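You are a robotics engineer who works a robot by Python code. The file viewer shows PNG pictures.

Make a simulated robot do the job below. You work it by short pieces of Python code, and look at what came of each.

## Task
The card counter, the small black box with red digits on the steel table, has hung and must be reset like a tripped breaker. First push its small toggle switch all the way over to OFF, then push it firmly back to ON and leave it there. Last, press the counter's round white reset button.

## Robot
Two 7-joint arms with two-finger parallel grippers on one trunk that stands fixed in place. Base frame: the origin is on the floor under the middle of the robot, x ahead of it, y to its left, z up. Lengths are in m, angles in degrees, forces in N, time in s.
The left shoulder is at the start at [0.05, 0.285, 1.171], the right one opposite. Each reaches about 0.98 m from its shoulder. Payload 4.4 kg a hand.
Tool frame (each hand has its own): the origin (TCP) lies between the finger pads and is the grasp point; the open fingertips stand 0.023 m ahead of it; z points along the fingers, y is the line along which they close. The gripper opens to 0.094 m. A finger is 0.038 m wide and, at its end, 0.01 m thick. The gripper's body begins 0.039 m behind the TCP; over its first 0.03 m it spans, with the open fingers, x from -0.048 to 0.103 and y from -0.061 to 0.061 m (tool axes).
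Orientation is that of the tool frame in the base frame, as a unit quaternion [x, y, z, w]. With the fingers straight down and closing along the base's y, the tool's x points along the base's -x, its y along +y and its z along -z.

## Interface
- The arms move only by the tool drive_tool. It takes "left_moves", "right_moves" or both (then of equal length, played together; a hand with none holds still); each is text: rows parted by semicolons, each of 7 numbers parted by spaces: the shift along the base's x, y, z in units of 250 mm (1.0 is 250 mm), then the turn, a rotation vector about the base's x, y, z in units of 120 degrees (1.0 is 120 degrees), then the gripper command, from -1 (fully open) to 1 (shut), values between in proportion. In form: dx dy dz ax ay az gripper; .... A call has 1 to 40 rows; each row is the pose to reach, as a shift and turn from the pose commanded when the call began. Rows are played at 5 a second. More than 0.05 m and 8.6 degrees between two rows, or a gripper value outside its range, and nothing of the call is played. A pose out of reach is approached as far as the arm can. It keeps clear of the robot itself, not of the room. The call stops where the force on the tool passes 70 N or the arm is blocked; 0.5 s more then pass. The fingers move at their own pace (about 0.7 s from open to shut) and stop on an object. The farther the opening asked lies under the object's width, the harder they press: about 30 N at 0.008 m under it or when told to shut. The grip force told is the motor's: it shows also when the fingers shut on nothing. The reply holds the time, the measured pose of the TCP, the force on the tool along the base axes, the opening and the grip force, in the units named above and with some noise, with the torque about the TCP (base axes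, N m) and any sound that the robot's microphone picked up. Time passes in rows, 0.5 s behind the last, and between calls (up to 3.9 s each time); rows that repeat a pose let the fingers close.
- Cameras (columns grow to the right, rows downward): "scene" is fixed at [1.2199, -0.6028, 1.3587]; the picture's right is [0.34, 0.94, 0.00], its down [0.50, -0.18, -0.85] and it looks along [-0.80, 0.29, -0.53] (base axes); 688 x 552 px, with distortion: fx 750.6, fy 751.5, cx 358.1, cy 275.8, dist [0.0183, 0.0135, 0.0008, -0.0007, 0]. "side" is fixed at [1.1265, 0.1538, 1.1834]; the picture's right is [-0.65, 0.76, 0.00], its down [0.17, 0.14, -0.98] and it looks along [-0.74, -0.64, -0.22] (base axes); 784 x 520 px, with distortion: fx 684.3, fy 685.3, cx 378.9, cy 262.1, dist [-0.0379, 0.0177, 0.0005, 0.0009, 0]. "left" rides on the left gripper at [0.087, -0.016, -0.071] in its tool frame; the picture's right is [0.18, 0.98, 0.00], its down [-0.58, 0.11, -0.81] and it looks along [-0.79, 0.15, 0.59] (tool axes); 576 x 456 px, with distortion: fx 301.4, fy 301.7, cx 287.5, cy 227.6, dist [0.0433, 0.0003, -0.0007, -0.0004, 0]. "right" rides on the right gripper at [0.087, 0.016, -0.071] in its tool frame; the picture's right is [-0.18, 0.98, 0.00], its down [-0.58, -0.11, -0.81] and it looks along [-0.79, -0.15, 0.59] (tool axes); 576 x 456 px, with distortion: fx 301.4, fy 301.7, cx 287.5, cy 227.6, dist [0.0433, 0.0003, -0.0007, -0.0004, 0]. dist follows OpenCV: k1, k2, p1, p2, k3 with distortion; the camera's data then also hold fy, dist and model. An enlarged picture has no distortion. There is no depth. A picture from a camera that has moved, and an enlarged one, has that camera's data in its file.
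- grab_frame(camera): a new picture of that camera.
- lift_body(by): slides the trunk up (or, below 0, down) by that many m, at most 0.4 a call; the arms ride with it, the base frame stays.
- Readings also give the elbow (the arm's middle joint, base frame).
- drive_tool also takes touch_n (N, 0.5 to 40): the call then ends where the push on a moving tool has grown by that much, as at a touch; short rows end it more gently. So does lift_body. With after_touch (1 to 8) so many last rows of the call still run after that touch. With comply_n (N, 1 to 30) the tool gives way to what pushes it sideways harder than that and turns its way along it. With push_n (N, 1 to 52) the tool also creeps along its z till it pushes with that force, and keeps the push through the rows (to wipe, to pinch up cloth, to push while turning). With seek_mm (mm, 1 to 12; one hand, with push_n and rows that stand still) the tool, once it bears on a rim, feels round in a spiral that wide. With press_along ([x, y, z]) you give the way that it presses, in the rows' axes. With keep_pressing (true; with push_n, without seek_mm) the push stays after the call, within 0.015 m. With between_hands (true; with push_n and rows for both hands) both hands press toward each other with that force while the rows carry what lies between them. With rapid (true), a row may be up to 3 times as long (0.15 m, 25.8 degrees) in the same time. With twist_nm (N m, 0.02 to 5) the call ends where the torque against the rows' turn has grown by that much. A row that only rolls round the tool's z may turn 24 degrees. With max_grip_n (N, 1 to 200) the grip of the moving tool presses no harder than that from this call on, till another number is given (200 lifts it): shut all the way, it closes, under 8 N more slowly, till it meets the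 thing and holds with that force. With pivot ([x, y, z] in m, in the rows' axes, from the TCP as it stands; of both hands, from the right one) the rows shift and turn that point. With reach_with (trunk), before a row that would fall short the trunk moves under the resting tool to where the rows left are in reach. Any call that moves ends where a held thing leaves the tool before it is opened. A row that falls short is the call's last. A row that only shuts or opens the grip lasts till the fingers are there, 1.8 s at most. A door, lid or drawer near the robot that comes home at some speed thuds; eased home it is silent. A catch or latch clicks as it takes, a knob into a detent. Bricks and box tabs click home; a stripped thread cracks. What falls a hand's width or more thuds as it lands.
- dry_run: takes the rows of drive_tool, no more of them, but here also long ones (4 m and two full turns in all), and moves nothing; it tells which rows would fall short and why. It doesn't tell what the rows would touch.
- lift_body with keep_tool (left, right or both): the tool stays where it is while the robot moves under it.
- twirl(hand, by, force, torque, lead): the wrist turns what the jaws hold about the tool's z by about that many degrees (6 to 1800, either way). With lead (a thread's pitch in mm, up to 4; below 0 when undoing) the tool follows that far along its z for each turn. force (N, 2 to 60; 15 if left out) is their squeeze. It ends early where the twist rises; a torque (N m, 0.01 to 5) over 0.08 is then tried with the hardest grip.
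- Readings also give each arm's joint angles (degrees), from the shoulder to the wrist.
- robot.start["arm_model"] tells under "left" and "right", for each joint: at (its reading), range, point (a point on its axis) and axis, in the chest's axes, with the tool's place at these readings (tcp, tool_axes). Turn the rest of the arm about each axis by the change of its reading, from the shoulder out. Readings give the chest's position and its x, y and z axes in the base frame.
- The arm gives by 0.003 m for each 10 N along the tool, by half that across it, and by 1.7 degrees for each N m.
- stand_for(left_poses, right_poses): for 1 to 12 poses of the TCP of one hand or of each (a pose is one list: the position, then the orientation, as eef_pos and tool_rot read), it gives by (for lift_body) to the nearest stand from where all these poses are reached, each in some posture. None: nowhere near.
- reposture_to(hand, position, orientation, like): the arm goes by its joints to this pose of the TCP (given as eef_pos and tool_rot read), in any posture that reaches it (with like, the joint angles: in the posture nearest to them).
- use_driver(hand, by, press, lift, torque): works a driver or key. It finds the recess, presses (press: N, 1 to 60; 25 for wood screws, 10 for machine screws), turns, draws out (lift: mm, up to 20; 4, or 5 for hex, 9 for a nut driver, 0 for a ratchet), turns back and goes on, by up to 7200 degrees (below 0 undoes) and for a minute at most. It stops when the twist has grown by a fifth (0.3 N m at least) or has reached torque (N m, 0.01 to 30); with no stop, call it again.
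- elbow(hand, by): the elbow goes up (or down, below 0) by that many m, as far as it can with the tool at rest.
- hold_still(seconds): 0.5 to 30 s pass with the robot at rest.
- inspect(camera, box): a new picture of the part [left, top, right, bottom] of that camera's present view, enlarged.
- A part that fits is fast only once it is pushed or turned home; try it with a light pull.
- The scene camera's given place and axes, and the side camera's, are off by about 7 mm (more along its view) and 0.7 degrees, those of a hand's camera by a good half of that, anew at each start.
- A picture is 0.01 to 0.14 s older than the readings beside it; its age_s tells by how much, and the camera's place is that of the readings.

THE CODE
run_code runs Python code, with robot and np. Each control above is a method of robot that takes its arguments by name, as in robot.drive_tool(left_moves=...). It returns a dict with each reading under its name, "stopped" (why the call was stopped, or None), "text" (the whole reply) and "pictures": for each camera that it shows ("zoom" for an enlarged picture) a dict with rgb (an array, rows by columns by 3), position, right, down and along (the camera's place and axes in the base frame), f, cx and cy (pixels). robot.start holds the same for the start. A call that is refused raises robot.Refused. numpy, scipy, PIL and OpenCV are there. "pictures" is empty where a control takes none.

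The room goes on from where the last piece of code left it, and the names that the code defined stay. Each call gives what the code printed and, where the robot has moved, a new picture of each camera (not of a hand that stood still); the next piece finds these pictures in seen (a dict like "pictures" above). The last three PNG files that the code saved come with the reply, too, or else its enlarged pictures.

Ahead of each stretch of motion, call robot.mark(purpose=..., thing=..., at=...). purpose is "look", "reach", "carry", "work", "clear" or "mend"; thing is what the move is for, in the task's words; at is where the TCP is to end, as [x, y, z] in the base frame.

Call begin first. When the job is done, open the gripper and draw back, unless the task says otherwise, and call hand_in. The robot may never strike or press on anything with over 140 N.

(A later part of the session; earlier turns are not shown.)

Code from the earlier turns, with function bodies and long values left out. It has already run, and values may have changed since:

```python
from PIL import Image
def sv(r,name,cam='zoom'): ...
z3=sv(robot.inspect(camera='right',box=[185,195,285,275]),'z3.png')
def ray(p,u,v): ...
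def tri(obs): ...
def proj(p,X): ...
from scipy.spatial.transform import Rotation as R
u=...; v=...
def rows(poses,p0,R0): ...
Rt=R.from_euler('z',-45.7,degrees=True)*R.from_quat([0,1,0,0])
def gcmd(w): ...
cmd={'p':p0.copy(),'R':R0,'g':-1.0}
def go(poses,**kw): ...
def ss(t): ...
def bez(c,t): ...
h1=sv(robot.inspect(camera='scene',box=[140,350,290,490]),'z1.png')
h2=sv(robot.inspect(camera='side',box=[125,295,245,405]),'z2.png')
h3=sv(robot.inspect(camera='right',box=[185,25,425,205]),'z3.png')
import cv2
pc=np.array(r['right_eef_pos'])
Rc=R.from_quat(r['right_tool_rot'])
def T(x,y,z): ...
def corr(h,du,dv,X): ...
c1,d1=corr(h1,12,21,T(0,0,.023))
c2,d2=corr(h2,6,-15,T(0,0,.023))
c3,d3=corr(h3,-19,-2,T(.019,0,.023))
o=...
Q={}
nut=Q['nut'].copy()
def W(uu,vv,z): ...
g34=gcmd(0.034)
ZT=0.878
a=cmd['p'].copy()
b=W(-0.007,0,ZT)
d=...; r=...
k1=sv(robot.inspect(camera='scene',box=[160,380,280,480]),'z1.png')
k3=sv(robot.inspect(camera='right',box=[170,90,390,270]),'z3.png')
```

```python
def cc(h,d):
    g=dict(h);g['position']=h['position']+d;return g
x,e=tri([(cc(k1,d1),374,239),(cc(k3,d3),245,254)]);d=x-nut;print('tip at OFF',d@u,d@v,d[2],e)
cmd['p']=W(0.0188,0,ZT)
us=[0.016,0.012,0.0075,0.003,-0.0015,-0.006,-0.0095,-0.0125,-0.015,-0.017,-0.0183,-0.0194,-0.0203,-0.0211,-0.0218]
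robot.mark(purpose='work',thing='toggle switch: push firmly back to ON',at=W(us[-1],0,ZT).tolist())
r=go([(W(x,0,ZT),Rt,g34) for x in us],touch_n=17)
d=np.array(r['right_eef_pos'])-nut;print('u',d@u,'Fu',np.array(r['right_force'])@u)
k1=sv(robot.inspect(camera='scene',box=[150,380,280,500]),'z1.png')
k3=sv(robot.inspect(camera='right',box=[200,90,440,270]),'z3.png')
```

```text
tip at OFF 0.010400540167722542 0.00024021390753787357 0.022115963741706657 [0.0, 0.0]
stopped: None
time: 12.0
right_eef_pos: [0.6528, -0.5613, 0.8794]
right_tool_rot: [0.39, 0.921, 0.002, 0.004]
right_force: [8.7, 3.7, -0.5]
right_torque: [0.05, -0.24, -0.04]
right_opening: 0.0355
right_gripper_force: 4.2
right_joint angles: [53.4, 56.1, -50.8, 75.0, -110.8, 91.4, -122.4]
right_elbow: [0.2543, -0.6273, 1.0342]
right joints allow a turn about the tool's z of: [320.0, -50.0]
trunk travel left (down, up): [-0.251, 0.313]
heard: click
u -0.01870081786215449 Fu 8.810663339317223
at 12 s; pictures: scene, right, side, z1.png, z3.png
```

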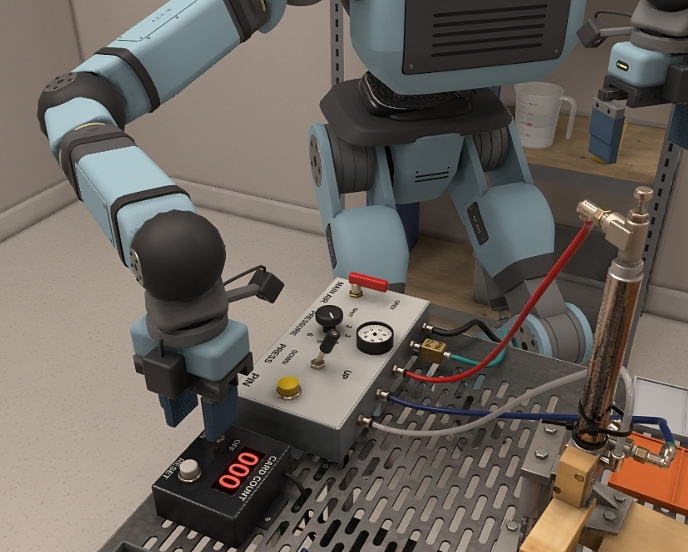

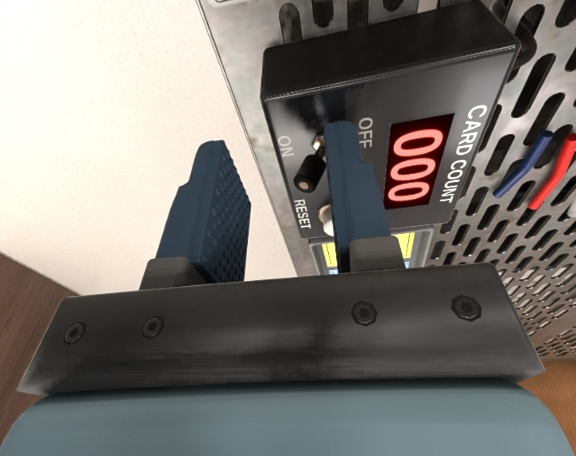

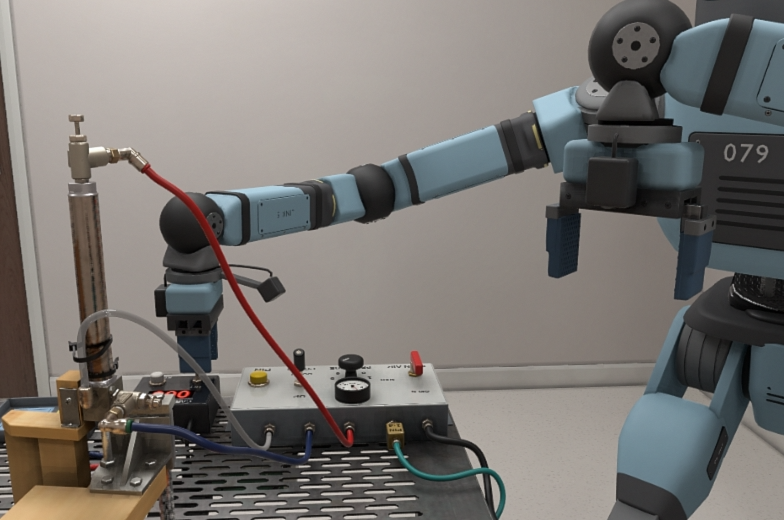

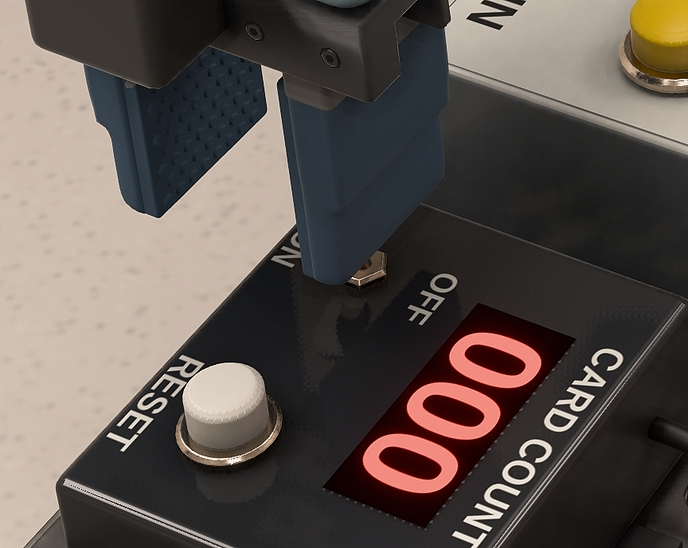

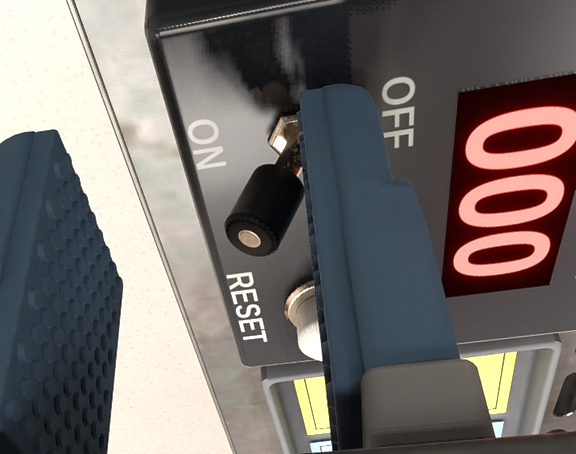

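```python
ub,vb=0.0015,0.049
poses=[(W(-0.016,0,0.879),Rt,g34),(W(-0.011,0.001,0.885),Rt,g34),(W(-0.009,0.004,0.895),Rt,g34),(W(-0.007,0.012,0.903),Rt,g34),
(W(-0.004,0.024,0.906),Rt,0.55),(W(-0.001,0.036,0.904),Rt,0.85),(W(0.001,0.045,0.898),Rt,1.0),(W(ub,0.0485,0.891),Rt,1.0),(W(ub,vb,0.886),Rt,1.0)]
robot.mark(purpose='reach',thing="counter's round white reset button",at=poses[-1][0].tolist())
r=go(poses)
k1=sv(robot.inspect(camera='scene',box=[140,390,280,510]),'z1.png')
k2=sv(robot.inspect(camera='side',box=[120,325,225,405]),'z2.png')
k3=sv(robot.inspect(camera='right',box=[170,20,410,210]),'z3.png')
```

```text
stopped: None
time: 14.1
right_eef_pos: [0.7023, -0.5823, 0.8859]
right_tool_rot: [0.39, 0.921, -0.001, 0.0]
right_force: [1.4, 0.0, -0.7]
right_torque: [-0.03, -0.03, 0.03]
right_opening: 0.0001
right_gripper_force: 23.4
right_joint angles: [60.0, 49.7, -52.5, 61.0, -113.1, 92.3, -129.7]
right_elbow: [0.304, -0.5941, 1.038]
right joints allow a turn about the tool's z of: [320.0, -40.0]
trunk travel left (down, up): [-0.251, 0.313]
at 14 s; pictures: scene, right, side, z1.png, z2.png, z3.png
```

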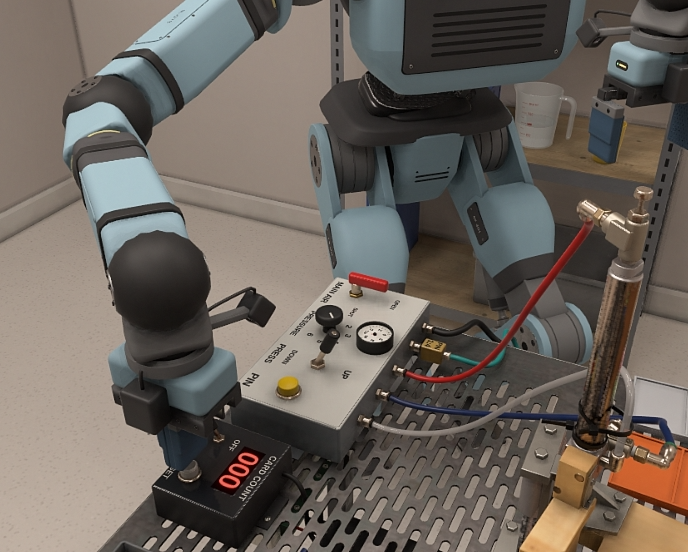

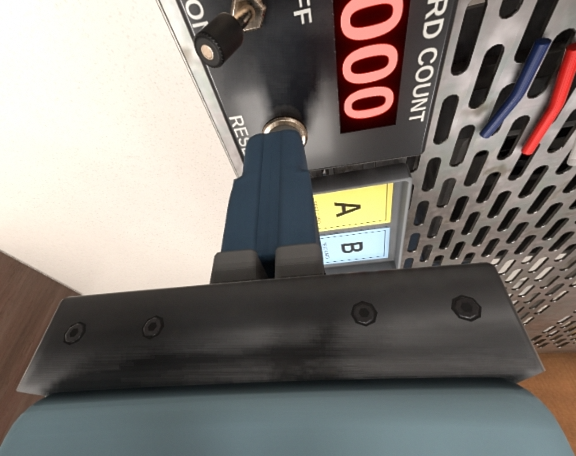

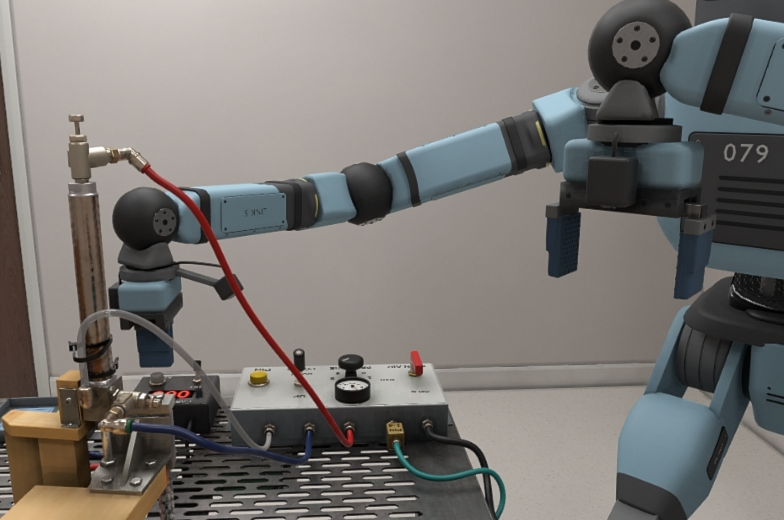

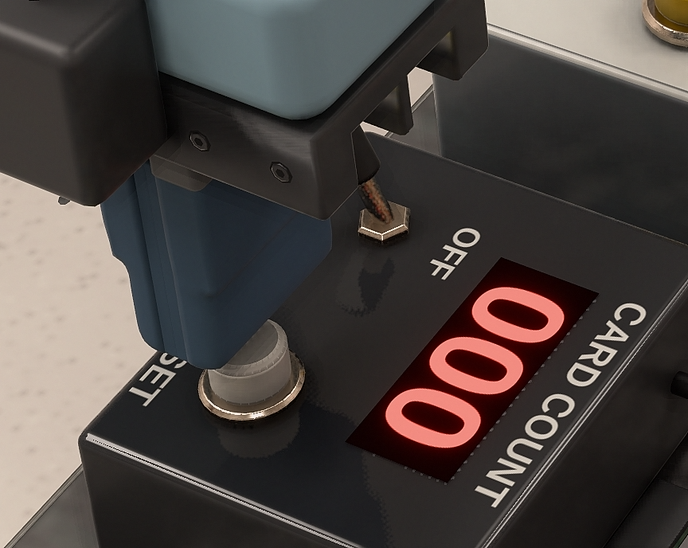

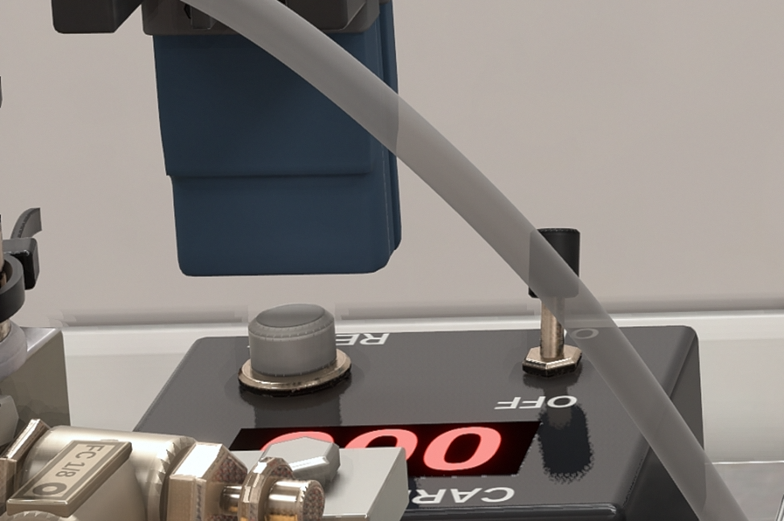

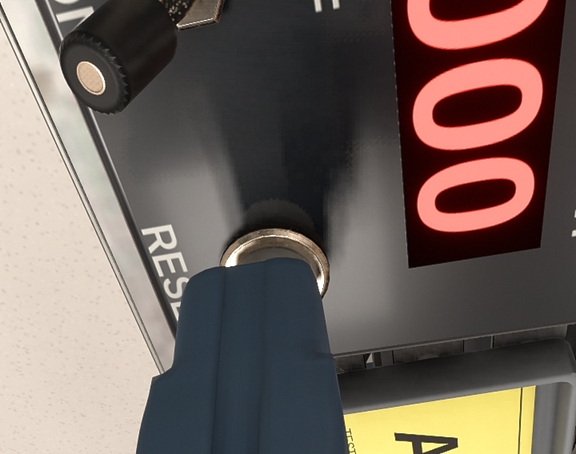

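```python
zs_=[0.882,0.8785,0.876,0.8742,0.8726,0.8712,0.870,0.8688,0.8677,0.8666,0.8656]
robot.mark(purpose='work',thing="counter's round white reset button: press",at=W(ub,vb,0.870).tolist())
r=go([(W(ub,vb,z),Rt,1.0) for z in zs_],touch_n=11)
k1=sv(robot.inspect(camera='scene',box=[140,390,280,510]),'z1.png')
k2=sv(robot.inspect(camera='side',box=[120,325,225,405]),'z2.png')
```

```text
stopped: None
time: 16.5
right_eef_pos: [0.7007, -0.5828, 0.8717]
right_tool_rot: [0.39, 0.921, 0.0, 0.002]
right_force: [0.0, -0.4, 9.7]
right_torque: [-0.02, -0.01, 0.0]
right_opening: 0.0001
right_gripper_force: 23.7
right_joint angles: [59.1, 49.5, -52.8, 60.3, -113.3, 90.7, -129.9]
right_elbow: [0.3012, -0.5947, 1.0376]
right joints allow a turn about the tool's z of: [320.0, -40.0]
trunk travel left (down, up): [-0.251, 0.313]
heard: click
at 17 s; pictures: scene, right, side, z1.png, z2.png
```

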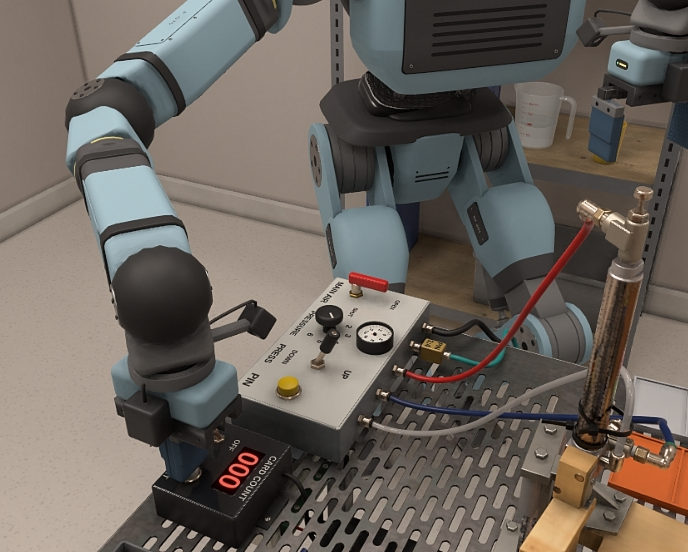

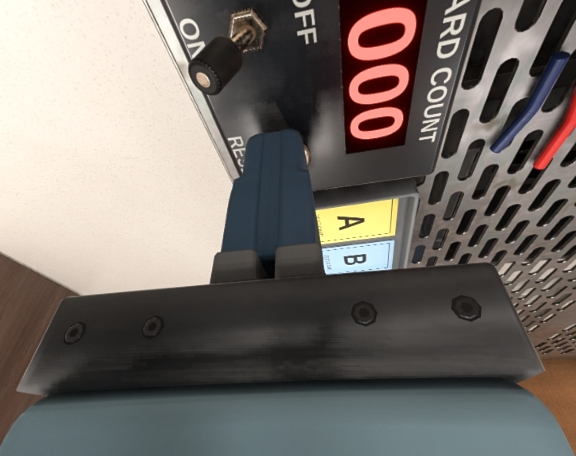

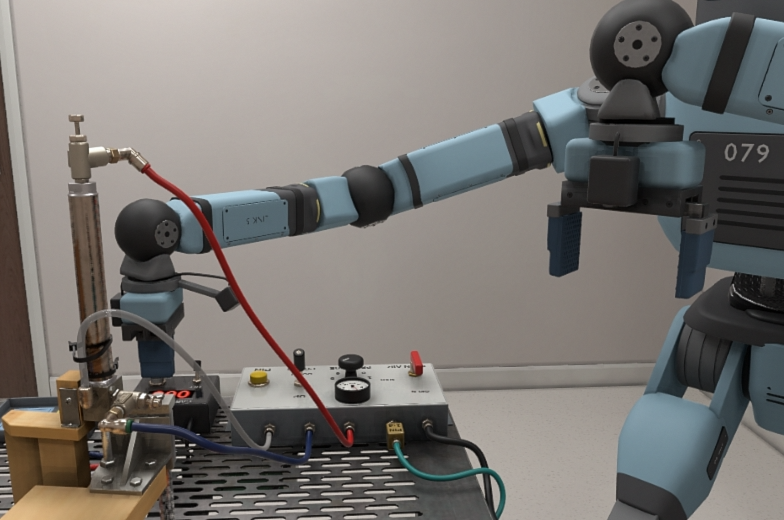

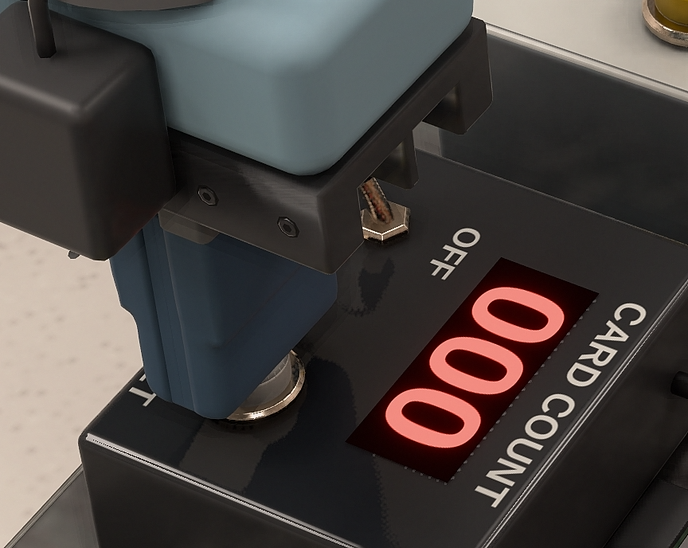

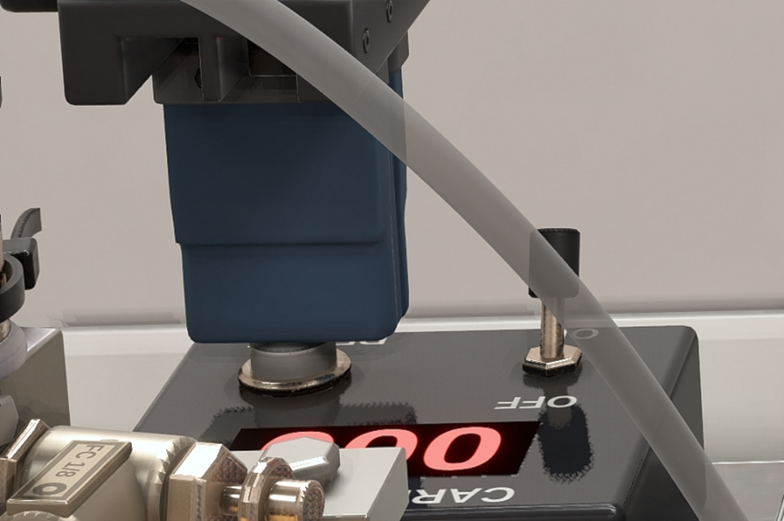

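```python
a=cmd['p'].copy();end=np.array([0.62,-0.555,1.02])
N=9;poses=[]
for i in range(1,N+1):
    s=ss(i/N);p=bez([a,a+[0,0,0.07],a+[-0.01,0,0.125],end],s)
    poses.append((p,Rt,float(np.clip(1-2*(p[2]-0.90)/0.08,-1,1))))
robot.mark(purpose='clear',thing='card counter',at=end.tolist())
r=go(poses)
k1=sv(robot.inspect(camera='scene',box=[140,395,310,552]),'z1.png')
k2=sv(robot.inspect(camera='scene',box=[80,260,460,552]),'z2.png')
print('toggle tip expected at',proj(cc(k1,d1),Q['tip']),'button',proj(cc(k1,d1),Q['btn']))
```

```text
stopped: None
time: 18.7
right_eef_pos: [0.619, -0.5572, 1.0216]
right_tool_rot: [0.389, 0.921, -0.001, 0.003]
right_force: [-0.1, -0.7, 0.1]
right_torque: [0.02, 0.01, 0.04]
right_opening: 0.0938
right_gripper_force: 0.1
right_joint angles: [61.3, 61.7, -47.2, 85.4, -105.4, 105.3, -117.6]
right_elbow: [0.2432, -0.6485, 1.0839]
right joints allow a turn about the tool's z of: [290.0, -50.0]
trunk travel left (down, up): [-0.251, 0.313]
toggle tip expected at [282.6332  77.459 ] button [215.5228 242.549 ]
at 19 s; pictures: scene, right, side, z1.png, z2.png
```

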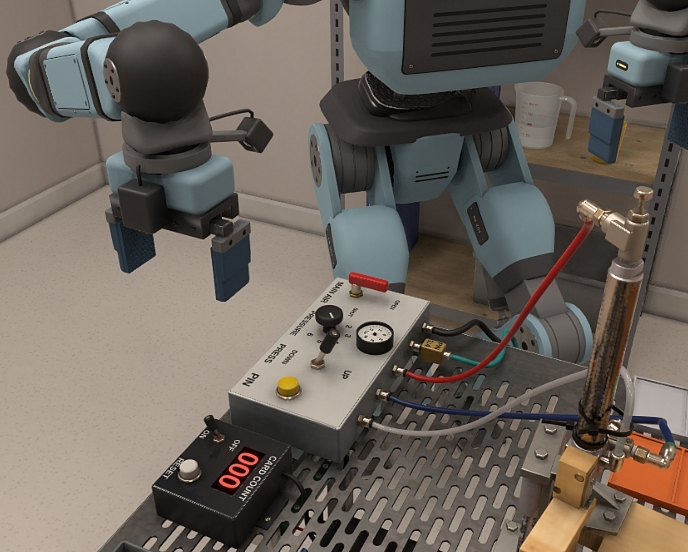

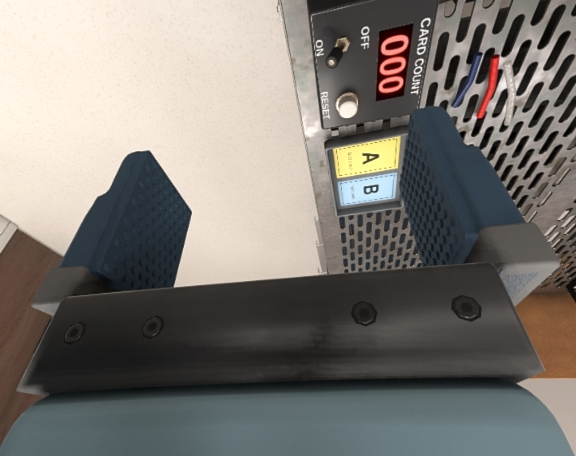

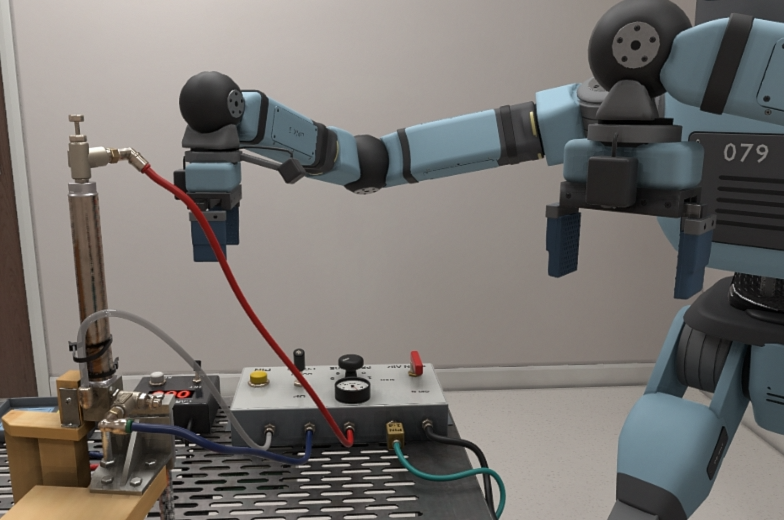

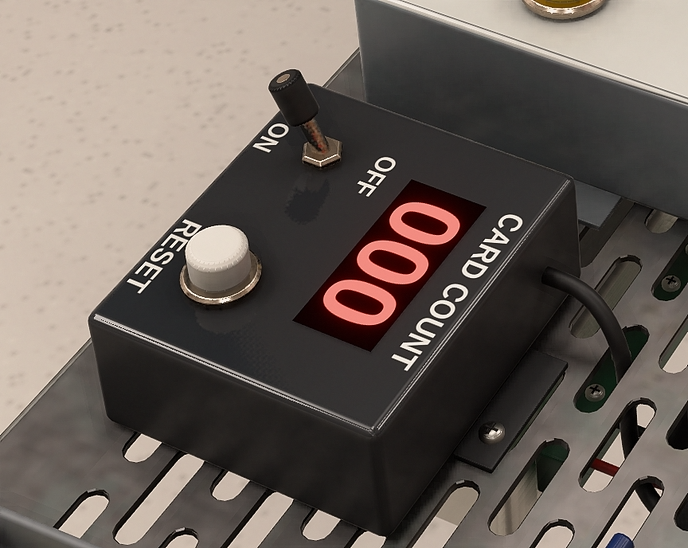

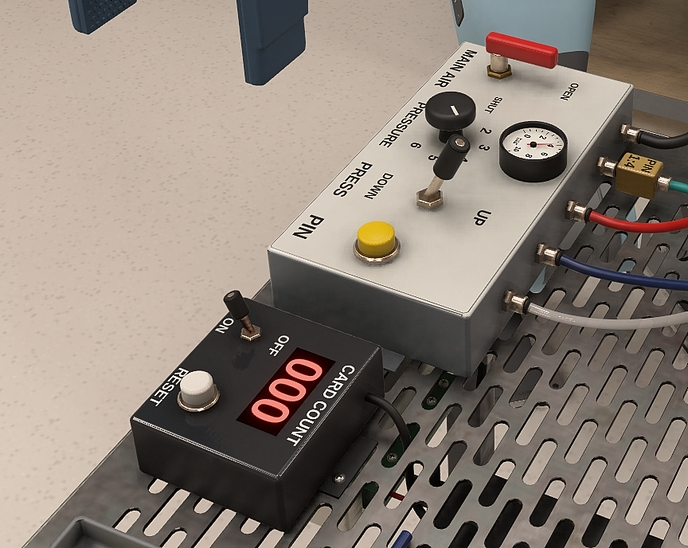

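Request:
hand_in()

```text
Handed in.
```

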